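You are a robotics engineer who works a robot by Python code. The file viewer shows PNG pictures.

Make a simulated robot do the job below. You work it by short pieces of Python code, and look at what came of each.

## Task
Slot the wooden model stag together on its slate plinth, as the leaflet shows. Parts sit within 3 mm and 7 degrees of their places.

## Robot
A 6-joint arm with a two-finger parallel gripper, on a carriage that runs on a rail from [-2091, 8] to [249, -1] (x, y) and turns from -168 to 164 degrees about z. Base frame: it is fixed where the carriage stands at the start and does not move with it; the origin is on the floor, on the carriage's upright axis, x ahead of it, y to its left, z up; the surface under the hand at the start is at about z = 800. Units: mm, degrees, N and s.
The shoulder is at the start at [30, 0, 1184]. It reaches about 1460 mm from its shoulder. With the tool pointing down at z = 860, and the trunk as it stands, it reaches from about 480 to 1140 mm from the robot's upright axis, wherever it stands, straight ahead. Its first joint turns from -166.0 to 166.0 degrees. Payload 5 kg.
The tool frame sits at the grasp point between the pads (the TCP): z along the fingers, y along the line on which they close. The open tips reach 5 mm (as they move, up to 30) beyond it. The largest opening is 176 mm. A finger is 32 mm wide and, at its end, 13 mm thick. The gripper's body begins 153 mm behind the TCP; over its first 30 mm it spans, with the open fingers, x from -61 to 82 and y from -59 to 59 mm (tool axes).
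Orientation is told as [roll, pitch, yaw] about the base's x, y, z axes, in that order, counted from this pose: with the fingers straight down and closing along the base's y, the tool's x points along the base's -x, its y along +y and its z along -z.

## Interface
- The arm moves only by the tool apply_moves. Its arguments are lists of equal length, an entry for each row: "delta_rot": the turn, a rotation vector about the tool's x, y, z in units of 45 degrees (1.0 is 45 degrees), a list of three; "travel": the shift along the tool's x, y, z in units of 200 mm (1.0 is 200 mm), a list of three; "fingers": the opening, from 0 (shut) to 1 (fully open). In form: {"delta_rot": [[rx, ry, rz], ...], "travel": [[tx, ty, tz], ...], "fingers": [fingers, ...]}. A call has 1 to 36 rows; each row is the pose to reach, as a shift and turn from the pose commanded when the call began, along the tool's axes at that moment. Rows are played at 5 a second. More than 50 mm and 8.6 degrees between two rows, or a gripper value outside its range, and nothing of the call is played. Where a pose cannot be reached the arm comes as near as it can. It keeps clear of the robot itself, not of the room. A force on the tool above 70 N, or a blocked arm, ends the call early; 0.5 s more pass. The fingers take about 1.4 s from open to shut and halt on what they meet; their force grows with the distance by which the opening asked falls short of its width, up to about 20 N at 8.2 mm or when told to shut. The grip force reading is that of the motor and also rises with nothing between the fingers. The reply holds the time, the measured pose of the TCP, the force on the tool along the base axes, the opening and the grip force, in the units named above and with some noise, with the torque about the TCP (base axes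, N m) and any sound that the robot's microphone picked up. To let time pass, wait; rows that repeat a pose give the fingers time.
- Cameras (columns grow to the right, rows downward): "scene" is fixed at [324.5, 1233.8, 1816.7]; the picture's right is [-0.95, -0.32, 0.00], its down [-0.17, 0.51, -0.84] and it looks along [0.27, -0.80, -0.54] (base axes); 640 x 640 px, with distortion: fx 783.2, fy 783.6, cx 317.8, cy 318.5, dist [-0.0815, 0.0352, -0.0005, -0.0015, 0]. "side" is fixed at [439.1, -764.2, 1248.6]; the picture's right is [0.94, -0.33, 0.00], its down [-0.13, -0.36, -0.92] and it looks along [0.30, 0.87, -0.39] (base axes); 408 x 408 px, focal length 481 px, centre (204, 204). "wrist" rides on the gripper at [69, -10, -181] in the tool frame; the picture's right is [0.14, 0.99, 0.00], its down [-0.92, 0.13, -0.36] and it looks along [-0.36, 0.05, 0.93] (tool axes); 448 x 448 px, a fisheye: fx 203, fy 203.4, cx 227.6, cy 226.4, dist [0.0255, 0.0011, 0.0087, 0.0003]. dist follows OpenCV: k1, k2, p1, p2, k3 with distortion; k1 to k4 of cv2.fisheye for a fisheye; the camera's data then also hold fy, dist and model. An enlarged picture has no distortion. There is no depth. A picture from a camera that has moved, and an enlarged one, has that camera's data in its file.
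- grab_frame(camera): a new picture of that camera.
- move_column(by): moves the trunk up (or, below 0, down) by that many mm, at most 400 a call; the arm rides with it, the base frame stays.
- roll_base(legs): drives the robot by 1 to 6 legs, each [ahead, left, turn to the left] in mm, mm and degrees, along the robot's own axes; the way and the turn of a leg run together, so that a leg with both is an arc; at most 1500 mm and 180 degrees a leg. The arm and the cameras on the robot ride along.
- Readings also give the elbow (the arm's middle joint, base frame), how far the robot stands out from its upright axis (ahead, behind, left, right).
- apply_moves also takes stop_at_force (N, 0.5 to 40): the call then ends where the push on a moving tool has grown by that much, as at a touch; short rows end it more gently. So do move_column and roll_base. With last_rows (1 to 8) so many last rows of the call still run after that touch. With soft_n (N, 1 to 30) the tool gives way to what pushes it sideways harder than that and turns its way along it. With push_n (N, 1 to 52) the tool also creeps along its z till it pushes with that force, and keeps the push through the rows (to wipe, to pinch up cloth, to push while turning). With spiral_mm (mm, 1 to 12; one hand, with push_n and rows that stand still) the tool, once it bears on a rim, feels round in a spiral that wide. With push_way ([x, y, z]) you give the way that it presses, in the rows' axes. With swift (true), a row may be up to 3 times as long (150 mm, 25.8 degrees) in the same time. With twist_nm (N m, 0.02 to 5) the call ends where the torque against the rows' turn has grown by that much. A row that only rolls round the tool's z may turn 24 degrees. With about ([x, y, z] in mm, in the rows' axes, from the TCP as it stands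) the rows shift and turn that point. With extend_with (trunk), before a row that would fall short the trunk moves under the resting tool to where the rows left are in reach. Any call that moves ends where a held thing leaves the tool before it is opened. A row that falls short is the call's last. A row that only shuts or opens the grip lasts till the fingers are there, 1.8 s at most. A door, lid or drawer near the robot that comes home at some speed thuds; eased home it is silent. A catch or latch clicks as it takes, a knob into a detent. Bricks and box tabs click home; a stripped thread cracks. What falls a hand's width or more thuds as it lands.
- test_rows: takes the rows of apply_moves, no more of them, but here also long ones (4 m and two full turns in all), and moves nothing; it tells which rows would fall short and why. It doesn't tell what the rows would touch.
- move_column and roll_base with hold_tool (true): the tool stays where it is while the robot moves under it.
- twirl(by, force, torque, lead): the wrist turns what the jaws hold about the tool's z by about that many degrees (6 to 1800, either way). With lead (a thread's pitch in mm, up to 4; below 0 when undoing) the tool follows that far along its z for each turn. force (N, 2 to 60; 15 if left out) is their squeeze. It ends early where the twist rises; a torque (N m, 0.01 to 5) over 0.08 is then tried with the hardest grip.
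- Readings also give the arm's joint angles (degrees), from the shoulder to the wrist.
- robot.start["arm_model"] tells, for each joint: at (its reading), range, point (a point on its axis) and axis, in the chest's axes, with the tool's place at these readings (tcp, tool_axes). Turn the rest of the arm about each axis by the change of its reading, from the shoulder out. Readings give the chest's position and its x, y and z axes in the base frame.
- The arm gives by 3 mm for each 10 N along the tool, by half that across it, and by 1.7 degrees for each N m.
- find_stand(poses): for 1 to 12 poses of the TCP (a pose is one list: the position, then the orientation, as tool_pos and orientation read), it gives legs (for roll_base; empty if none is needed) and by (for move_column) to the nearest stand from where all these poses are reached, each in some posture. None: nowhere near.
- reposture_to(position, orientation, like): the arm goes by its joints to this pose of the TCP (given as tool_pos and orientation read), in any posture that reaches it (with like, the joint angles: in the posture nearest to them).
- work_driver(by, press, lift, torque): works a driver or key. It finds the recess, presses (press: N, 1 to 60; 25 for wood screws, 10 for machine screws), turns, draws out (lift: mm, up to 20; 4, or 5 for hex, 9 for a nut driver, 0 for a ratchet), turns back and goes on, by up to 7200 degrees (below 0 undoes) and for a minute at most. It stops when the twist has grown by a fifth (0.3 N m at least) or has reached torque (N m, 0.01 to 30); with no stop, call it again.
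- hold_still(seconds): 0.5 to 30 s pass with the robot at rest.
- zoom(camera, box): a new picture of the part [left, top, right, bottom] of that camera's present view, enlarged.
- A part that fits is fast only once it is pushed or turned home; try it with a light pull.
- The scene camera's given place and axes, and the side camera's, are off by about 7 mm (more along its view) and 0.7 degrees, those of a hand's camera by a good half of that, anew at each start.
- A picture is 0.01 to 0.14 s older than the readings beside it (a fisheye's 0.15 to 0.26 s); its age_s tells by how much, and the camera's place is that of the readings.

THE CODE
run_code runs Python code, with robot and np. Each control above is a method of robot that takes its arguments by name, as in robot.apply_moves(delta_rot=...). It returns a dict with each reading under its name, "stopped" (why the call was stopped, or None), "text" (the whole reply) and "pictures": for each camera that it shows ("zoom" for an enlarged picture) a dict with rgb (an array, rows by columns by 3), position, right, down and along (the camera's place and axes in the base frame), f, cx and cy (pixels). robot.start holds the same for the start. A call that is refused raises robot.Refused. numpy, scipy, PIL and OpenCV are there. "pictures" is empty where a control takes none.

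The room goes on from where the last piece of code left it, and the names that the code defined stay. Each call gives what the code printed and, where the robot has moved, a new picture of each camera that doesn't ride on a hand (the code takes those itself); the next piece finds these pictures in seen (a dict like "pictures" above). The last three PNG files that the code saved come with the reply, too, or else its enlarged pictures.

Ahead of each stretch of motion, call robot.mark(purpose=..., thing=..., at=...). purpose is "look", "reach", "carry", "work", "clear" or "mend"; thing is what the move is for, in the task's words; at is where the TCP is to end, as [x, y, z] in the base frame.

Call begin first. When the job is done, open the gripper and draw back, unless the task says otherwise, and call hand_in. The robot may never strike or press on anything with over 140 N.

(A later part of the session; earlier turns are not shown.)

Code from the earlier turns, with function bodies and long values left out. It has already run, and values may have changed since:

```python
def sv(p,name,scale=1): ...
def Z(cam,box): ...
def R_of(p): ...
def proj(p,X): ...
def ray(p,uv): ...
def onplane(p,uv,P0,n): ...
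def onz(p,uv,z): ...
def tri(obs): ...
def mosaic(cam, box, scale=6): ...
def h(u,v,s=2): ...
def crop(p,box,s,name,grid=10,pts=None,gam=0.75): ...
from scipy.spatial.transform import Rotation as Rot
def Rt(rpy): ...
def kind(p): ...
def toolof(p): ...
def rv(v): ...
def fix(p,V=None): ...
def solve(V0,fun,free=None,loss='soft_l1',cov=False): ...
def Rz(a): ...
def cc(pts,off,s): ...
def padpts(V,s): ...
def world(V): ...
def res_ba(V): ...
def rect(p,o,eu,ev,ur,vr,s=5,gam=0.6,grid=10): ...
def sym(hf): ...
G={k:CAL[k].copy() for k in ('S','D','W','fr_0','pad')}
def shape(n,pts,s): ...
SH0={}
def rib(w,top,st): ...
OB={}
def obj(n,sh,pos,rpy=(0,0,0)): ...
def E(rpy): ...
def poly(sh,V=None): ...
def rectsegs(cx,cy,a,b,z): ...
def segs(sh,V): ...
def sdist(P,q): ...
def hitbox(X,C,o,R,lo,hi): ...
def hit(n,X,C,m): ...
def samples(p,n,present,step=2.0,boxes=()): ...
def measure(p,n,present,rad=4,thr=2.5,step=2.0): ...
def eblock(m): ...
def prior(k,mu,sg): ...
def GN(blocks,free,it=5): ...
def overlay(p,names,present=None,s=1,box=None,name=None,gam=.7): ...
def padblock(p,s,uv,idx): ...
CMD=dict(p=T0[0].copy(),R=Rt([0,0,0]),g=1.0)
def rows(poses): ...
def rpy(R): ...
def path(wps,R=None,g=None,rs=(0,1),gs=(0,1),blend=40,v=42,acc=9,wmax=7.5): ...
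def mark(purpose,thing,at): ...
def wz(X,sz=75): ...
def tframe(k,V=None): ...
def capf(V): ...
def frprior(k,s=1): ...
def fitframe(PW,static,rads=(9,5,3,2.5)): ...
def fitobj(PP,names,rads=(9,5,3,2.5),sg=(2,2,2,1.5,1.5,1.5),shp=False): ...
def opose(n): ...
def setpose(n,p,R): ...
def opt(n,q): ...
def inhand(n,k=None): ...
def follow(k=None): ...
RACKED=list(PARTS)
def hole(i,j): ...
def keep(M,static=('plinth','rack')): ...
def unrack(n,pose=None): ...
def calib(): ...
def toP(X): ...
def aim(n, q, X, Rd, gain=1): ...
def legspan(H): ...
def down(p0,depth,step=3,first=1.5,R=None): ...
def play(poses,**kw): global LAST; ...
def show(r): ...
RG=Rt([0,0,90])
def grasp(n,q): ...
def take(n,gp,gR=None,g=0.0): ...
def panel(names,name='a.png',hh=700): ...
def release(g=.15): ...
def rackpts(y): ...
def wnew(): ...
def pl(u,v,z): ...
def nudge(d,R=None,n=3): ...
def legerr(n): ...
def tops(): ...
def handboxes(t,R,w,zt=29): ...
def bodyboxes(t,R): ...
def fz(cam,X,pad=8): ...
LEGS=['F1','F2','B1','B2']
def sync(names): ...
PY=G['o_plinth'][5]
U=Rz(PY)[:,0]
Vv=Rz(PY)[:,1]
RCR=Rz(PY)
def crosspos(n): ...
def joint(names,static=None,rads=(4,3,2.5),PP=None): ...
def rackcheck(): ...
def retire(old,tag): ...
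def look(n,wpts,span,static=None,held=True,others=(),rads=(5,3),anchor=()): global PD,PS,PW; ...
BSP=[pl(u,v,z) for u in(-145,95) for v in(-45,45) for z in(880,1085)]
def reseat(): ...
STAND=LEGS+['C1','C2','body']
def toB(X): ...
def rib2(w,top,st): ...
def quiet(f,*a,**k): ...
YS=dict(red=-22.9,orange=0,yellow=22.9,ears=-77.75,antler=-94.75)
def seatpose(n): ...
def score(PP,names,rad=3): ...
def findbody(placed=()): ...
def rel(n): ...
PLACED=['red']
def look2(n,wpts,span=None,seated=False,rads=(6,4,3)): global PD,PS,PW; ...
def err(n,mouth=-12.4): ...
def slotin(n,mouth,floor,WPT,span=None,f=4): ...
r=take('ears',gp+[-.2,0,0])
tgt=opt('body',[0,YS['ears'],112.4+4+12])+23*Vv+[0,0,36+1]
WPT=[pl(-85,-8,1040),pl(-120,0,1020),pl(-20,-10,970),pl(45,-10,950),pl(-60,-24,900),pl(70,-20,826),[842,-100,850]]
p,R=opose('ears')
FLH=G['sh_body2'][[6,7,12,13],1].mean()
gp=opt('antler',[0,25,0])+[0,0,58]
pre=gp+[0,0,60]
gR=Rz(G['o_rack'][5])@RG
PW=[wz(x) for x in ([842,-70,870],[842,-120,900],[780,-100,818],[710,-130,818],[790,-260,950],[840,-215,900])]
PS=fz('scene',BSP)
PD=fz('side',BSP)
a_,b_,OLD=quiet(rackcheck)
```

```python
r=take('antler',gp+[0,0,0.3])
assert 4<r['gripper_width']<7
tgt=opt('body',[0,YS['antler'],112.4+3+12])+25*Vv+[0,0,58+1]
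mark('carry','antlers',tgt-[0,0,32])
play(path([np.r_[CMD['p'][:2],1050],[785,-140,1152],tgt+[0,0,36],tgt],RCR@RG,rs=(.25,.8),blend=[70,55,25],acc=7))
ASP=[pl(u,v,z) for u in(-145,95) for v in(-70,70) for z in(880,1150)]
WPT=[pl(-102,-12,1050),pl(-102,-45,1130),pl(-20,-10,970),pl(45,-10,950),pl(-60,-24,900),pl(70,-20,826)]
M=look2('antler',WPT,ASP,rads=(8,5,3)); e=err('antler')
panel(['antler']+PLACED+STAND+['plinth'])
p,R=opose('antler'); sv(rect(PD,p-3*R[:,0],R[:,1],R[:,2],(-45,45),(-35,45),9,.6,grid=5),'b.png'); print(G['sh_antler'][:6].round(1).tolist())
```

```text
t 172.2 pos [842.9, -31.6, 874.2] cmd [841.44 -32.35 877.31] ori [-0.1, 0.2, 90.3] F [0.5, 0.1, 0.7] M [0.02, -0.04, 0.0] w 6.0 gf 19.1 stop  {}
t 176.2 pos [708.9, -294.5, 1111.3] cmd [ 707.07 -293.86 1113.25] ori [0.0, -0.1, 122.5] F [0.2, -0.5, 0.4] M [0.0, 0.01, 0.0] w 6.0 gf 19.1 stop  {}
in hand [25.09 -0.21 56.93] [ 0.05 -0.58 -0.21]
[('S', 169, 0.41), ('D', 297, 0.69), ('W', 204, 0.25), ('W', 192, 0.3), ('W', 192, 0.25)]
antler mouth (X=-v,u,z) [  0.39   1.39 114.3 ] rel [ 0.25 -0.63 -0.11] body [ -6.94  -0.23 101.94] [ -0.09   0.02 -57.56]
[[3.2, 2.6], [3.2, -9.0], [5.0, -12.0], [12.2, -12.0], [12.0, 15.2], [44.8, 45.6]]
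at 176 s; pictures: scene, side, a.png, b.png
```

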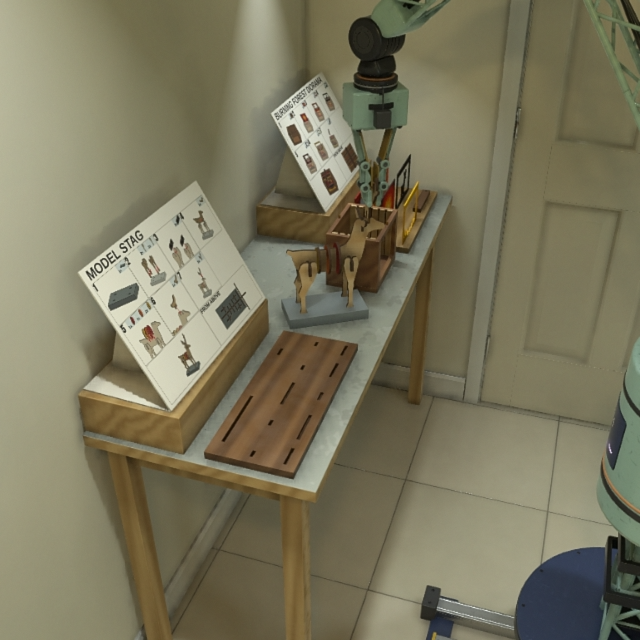

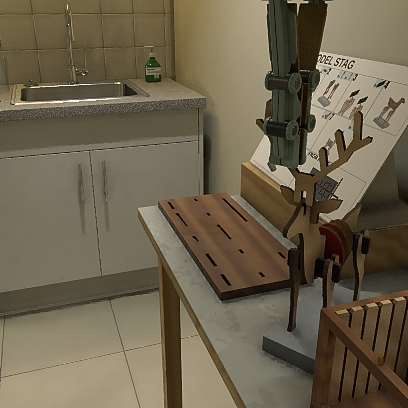

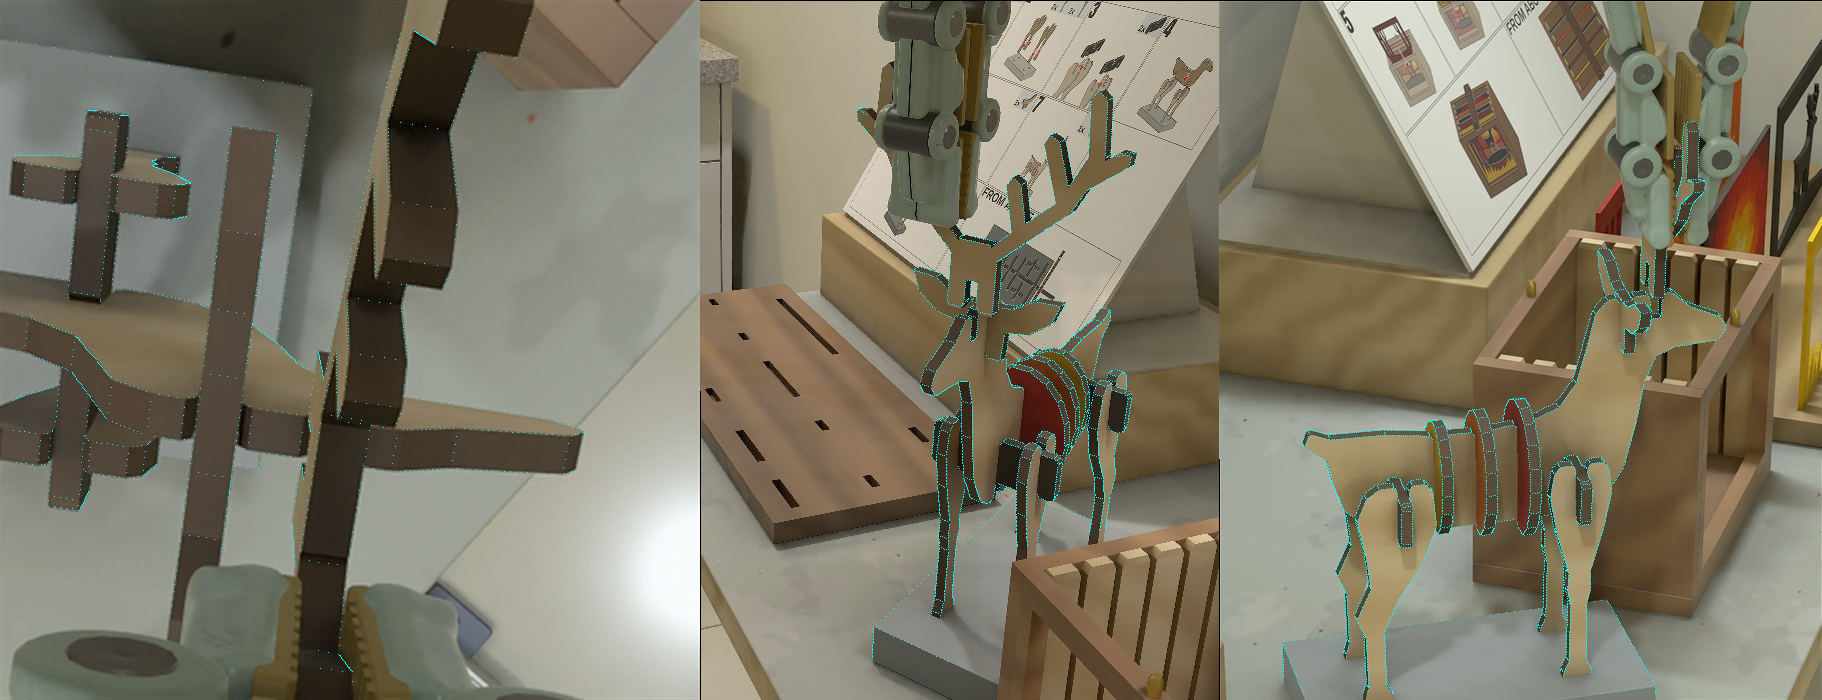

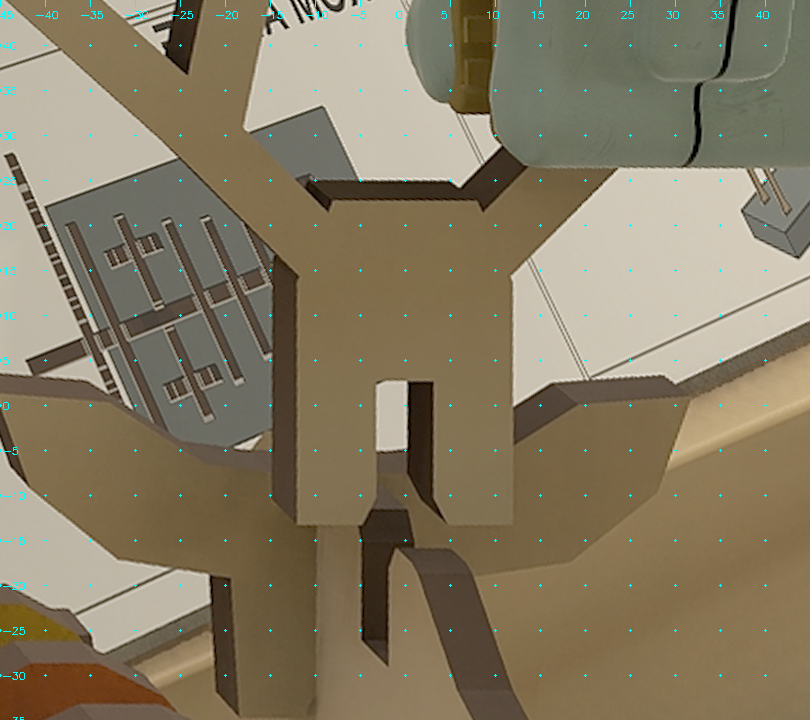

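```python
for D_ in (G['sh_antler'],SH0['antler']): D_[1]=[3.15,-10.2]; D_[2]=[4.75,-13.2]; D_[3]=[12,-13.2]
mark('work','antlers',CMD['p']-[0,0,31])
e=err('antler',-13.2); c=CMD['p'].copy(); d=.6*e[0]*Vv-.95*e[1]*U
ps=[(c+d,CMD['R'],0)]+down(c+d,e[2]-100.5,first=2,step=4)
r=play(ps,stop_at_force=2.5)
look2('antler',WPT,ASP); e=err('antler',-13.2)
if not r['stopped'] and abs(e[0])<1.3:
    seat=98.15-2.6-13.2; p0=CMD['p']+.7*e[0]*Vv; dd=e[2]-seat
    ps=down(p0,dd-2.5,first=.7,step=4)+[(p0-[0,0,dd+z],CMD['R'],0) for z in (-1,0,.9,1.8)]
    r=play(ps,stop_at_force=2)
    look2('antler',WPT,ASP,seated=True); e=err('antler',-13.2); rel('antler')
panel(['antler']+PLACED+STAND+['plinth'])
```

```text
antler mouth (X=-v,u,z) [  0.39   1.4  113.5 ] rel [ 0.25 -0.63 -0.11] body [ -6.94  -0.23 101.94] [ -0.09   0.02 -57.56]
t 177.7 pos [706.4, -294.8, 1100.5] cmd [ 705.82 -294.37 1100.24] ori [0.0, -0.1, 122.5] F [-0.6, -0.5, -0.4] M [0.0, -0.02, -0.01] w 6.0 gf 18.8 stop  {}
in hand [24.62 -0.17 57.  ] [ 0.35 -0.59 -0.1 ]
[('S', 149, 0.55), ('D', 298, 1.39), ('W', 200, 0.39), ('W', 188, 0.37), ('W', 184, 0.86)]
antler mouth (X=-v,u,z) [ -0.28   0.17 100.6 ] rel [ 0.56 -0.72 -0.06] body [ -6.9   -0.23 101.93] [ -0.09  -0.05 -57.58]
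t 179.7 pos [707.4, -294.7, 1080.3] cmd [ 705.93 -294.53 1080.19] ori [0.0, -0.1, 122.4] F [-1.0, -0.3, 1.3] M [-0.02, 0.02, -0.02] w 6.0 gf 18.9 stop  {}
in hand [24.94 -0.12 57.3 ] [ 0.15 -0.51 -0.17]
[('S', 140, 0.43), ('D', 263, 0.44), ('W', 173, 0.3), ('W', 187, 0.3), ('W', 177, 0.4)]
antler mouth (X=-v,u,z) [-0.25 -0.14 82.37] rel [ 0.11  0.65 -0.  ] body [ -4.88  -0.34 103.21] [  1.26   0.1  -57.69]
antler notch top in body [ -0.22 -94.68  98.14] rel [ 0.11  0.65 -0.  ]
at 180 s; pictures: scene, side, a.png
```

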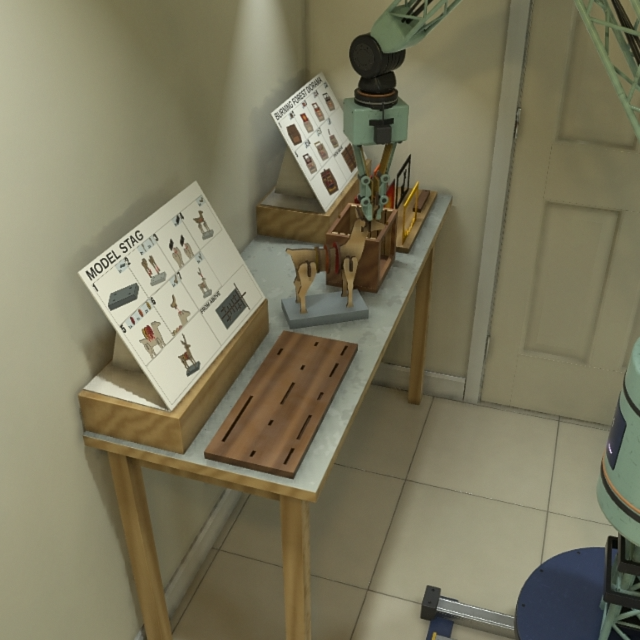

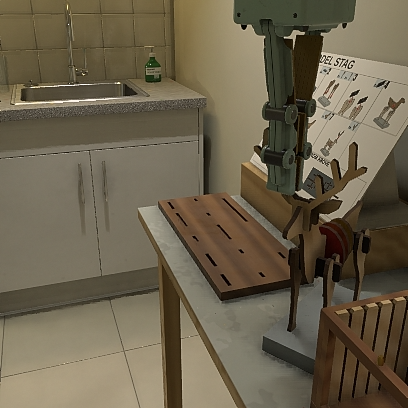

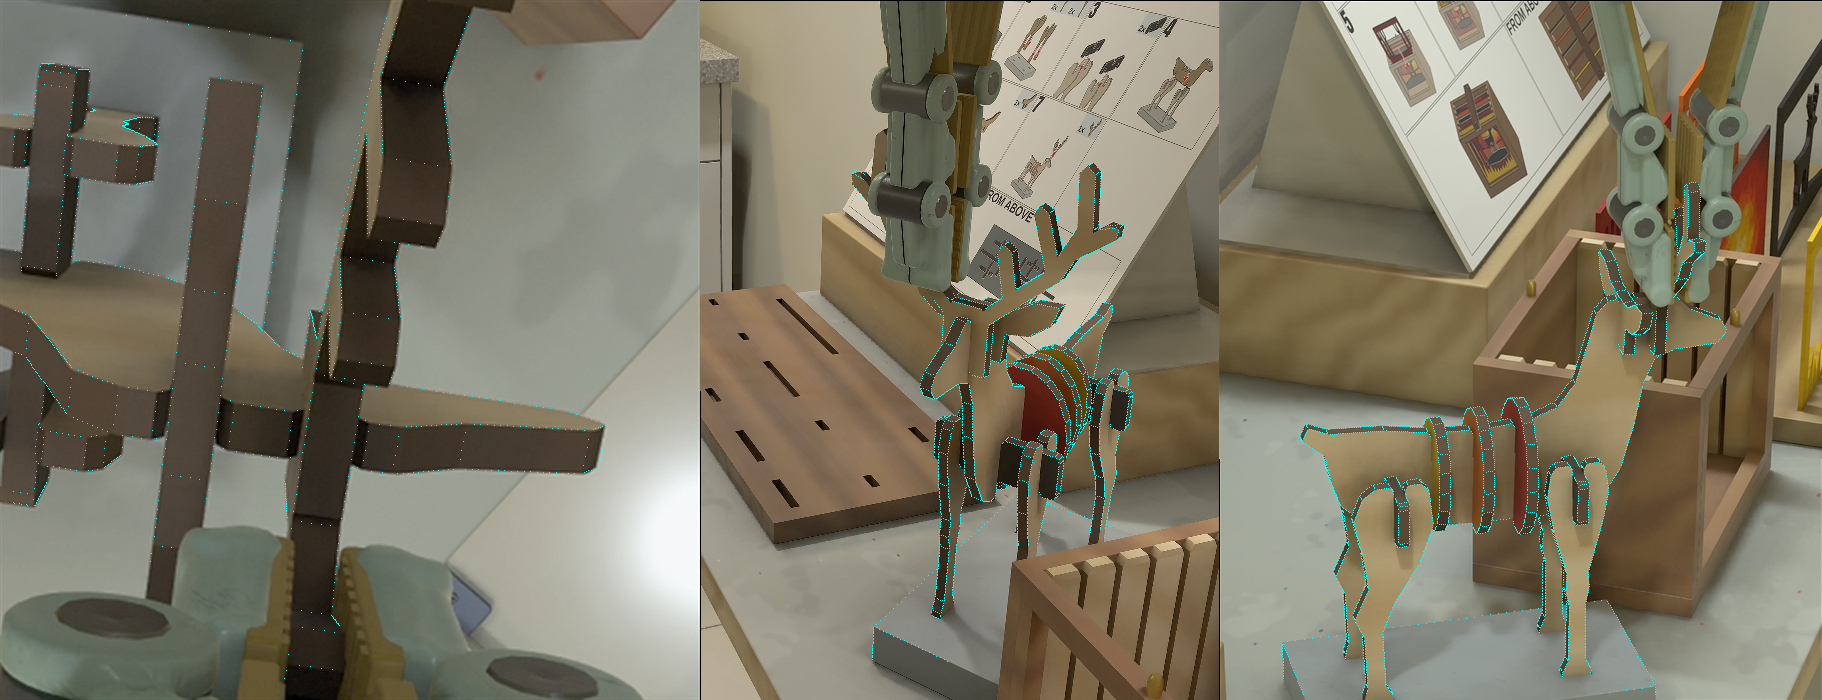

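```python
PLACED.append('antler')
mark('clear','antlers',[660,-200,1230])
c=CMD['p']+[0,0,1.6]; r=play([(c,CMD['R'],0),(c,CMD['R'],.11)])
def final(wr=True):
    global PW,PS,PD
    quiet(wnew); PW=[wz(x) for x in WPT]; PS=fz('scene',ASP+[pl(0,50,790)]); PD=fz('side',ASP)
    findbody(PLACED); quiet(fitobj,[PS,PD],LEGS+['C1','C2']+PLACED,rads=(4,3,2.5),sg=(.5,.5,.5,1,1,1))
    if wr: quiet(fitframe,PW,['plinth']+STAND+PLACED); quiet(joint,STAND+PLACED,rads=(3,2.5))
    s=G['sh_plinth']
    NOM=dict(F1=(-s[2],s[3],-5.1,-90),F2=(-s[2],-s[3],-5.1,-90),B1=(s[2]+.3,-s[3],-5.3,-90),B2=(s[2]+.3,s[3],-5.3,-90),C1=(41.9,0,106.6,0),C2=(-s[2],0,106.6,0),body=(-7.15,0,102.05,-90))
    for n in PLACED: NOM[n]=(-7.15+YS[n],0,102.05+(27.5 if n in('red','orange','yellow') else 98.15)-G['sh_'+OB[n]][0][1],0)
    for n,v in NOM.items():
        P=poly(OB[n]); X=np.c_[np.zeros(len(P)),P]; Xn=X@Rz(v[3]).T+v[:3]; d=toP(opt(n,X))-Xn
        print('%-7s mean'%n,d.mean(0),'max %.2f mm'%np.linalg.norm(d,axis=1).max(),'angle %.2f'%np.degrees(Rot.from_matrix(Rz(PY+v[3]).T@opose(n)[1]).magnitude()))
final(); panel(PLACED+STAND+['plinth'])
```

```text
t 180.8 pos [706.4, -293.6, 1080.8] cmd [ 705.93 -294.53 1081.79] ori [0.0, 0.0, 122.4] F [0.3, 0.3, 0.0] M [0.0, 0.0, 0.03] w 20.0 gf 0.1 stop  {}
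body [ -6.88  -0.33 101.93] [ -0.09   0.   -57.67] score 446
F1      mean [ 0.24 -0.02 -0.1 ] max 0.34 mm angle 0.13
F2      mean [ 0.23  0.01 -0.1 ] max 0.30 mm angle 0.12
B1      mean [-0.03 -0.04 -0.15] max 0.20 mm angle 0.14
B2      mean [ 0.01 -0.09 -0.11] max 0.17 mm angle 0.04
C1      mean [ 0.2  -0.25 -0.18] max 0.41 mm angle 0.29
C2      mean [ 0.27 -0.18 -0.12] max 0.37 mm angle 0.09
body    mean [ 0.36 -0.29 -0.07] max 0.66 mm angle 0.13
red     mean [ 0.17 -0.22 -0.06] max 0.31 mm angle 0.09
yellow  mean [ 0.25 -0.43 -0.16] max 0.64 mm angle 0.25
orange  mean [ 0.23 -0.15 -0.09] max 0.36 mm angle 0.16
ears    mean [ 0.41 -0.18  0.01] max 0.57 mm angle 0.41
antler  mean [ 0.62  0.01 -0.05] max 0.86 mm angle 0.19
at 181 s; pictures: scene, side, a.png
```

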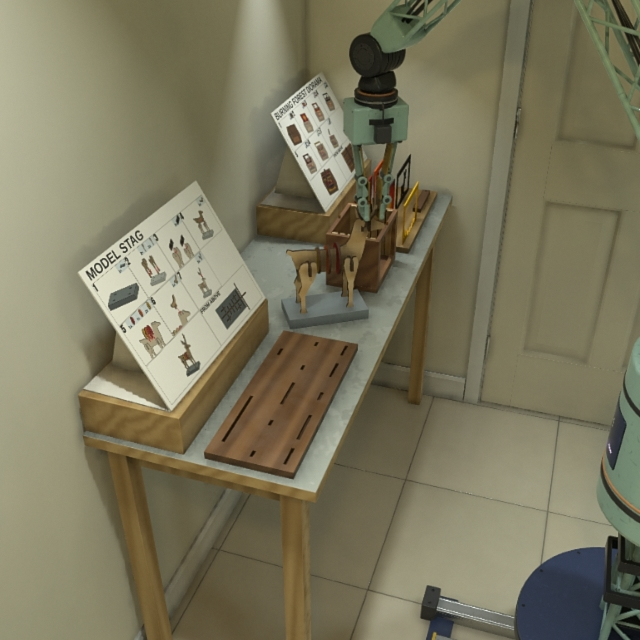

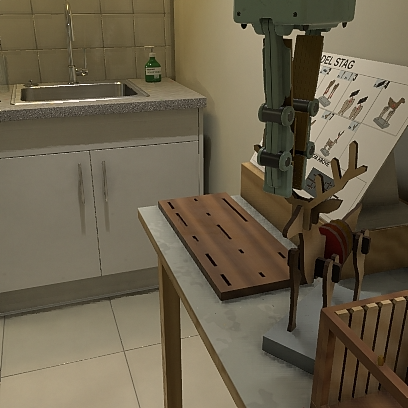

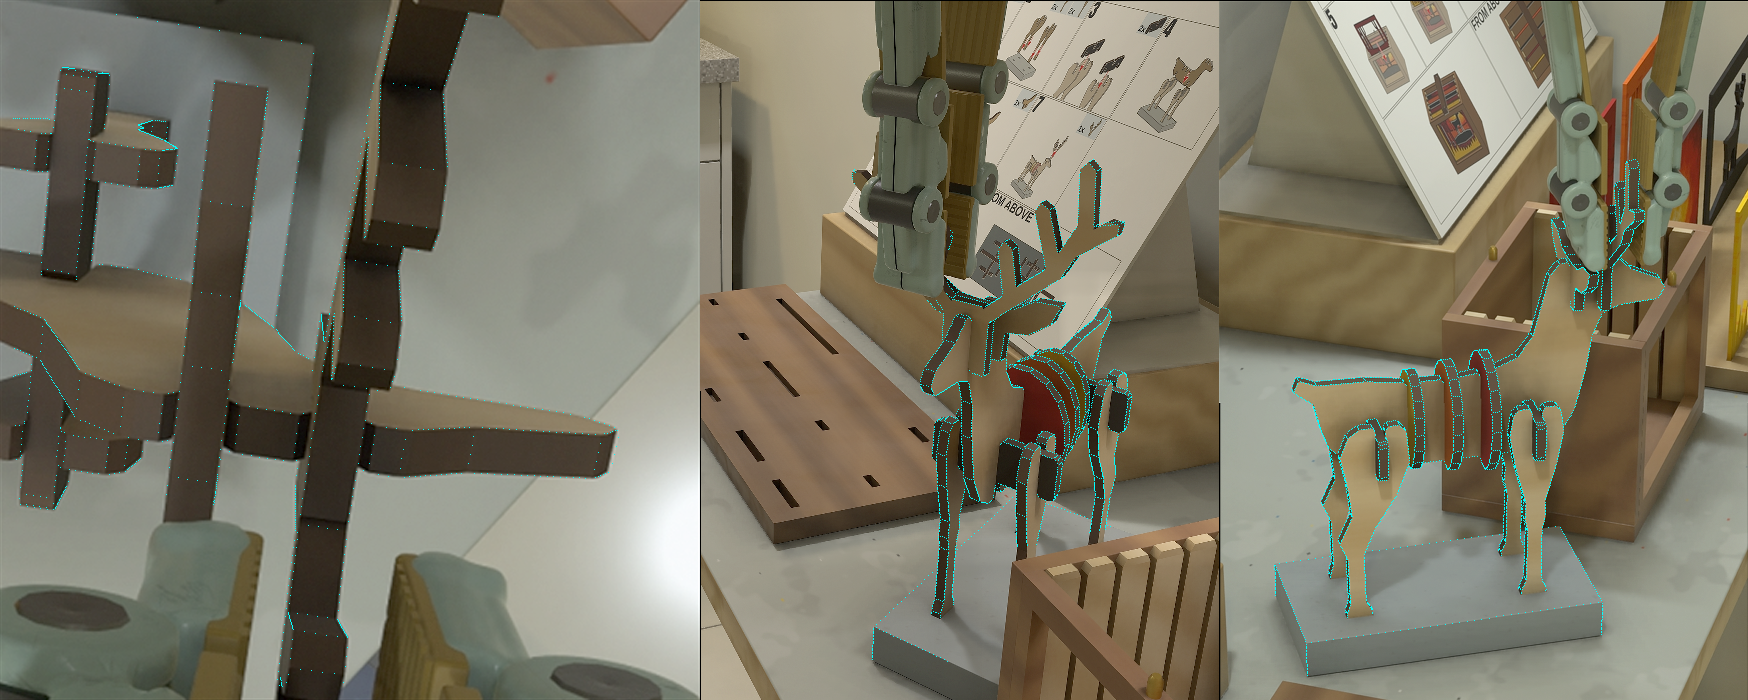

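```python
ps=path([CMD['p']+[0,0,135],[660,-200,1230]],None,1.0,gs=(.4,1),blend=50)
print(robot.test_rows(**rows(ps))['text'])
r=play(ps)
final(False); old=G['o_plinth'].copy(); quiet(fitobj,[PS,PD],['plinth'],rads=(4,3)); print('plinth moved',G['o_plinth']-old)
hh=1000; sv(np.hstack([crop(p,[0,0,p['rgb'].shape[1],p['rgb'].shape[0]],(hh+.5)/p['rgb'].shape[0],None,grid=0)[:hh] for p in (PD,PS)]),'a.png')
```

```text
every row is in reach
t 183.4 pos [662.6, -199.2, 1227.9] cmd [ 660. -200. 1230.] ori [-0.1, 0.0, 122.3] F [0.5, 0.2, 0.4] M [0.0, 0.03, -0.02] w 176.1 gf 0.1 stop  {}
body [ -6.88  -0.33 101.94] [ -0.1    0.   -57.67] score 446
F1      mean [ 0.22 -0.02 -0.07] max 0.28 mm angle 0.08
F2      mean [ 0.2  -0.   -0.06] max 0.23 mm angle 0.10
B1      mean [-0.06 -0.06 -0.14] max 0.20 mm angle 0.16
B2      mean [-0.01 -0.11 -0.12] max 0.29 mm angle 0.41
C1      mean [ 0.1  -0.31 -0.2 ] max 0.45 mm angle 0.17
C2      mean [ 0.34 -0.11 -0.16] max 0.54 mm angle 0.21
body    mean [ 0.36 -0.3  -0.06] max 0.67 mm angle 0.13
red     mean [ 0.08 -0.32 -0.14] max 0.48 mm angle 0.32
yellow  mean [ 0.2  -0.48 -0.16] max 0.70 mm angle 0.38
orange  mean [ 0.18 -0.16 -0.06] max 0.31 mm angle 0.25
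ears    mean [ 0.41 -0.21  0.  ] max 0.47 mm angle 0.03
antler  mean [ 0.56  0.01 -0.01] max 0.68 mm angle 0.10
plinth moved [-0.    0.14 -0.   -0.17 -0.   -0.02]
at 183 s; pictures: scene, side, a.png
```

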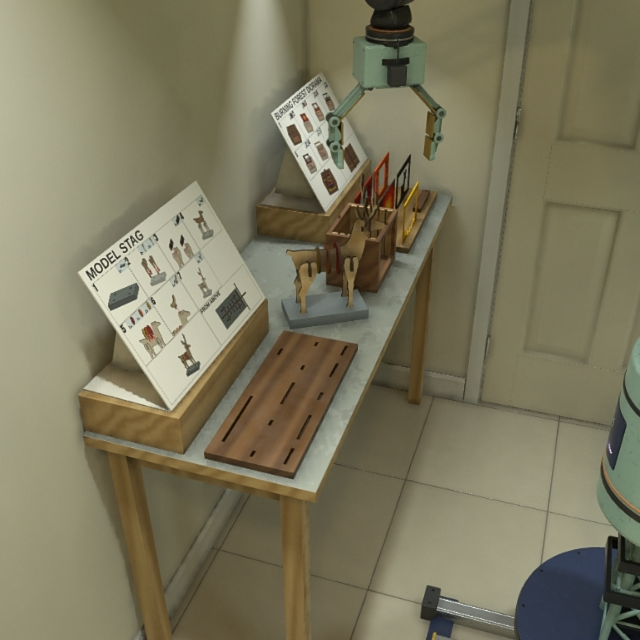

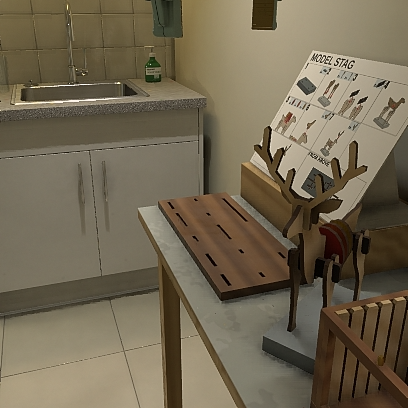

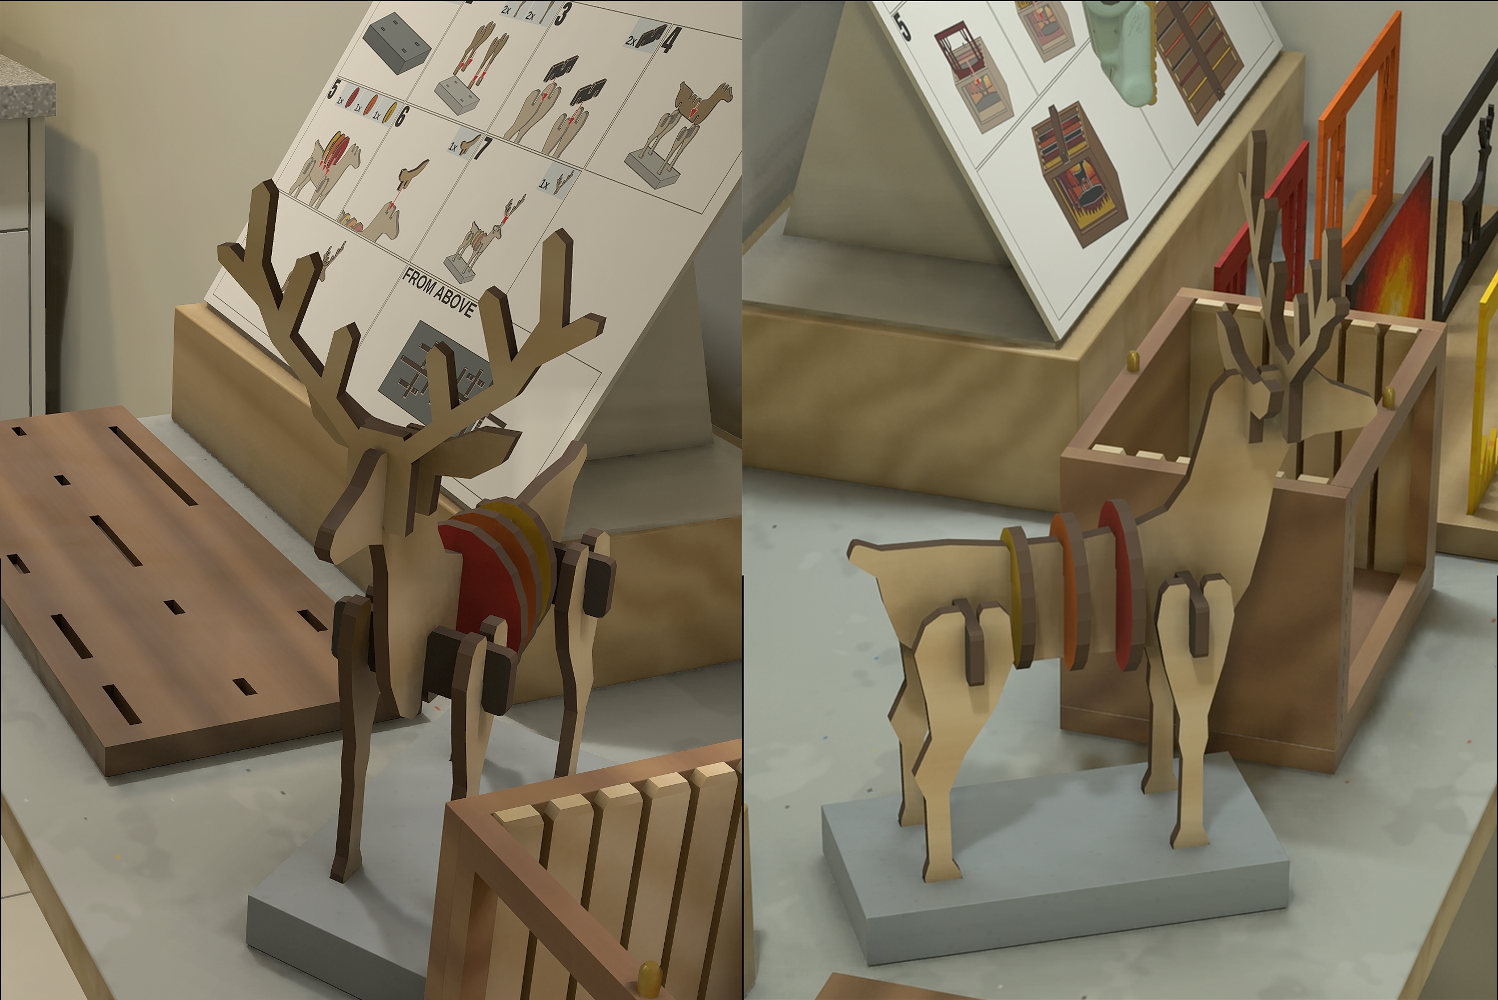

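Request:
hand_in()

```text
Handed in.
```

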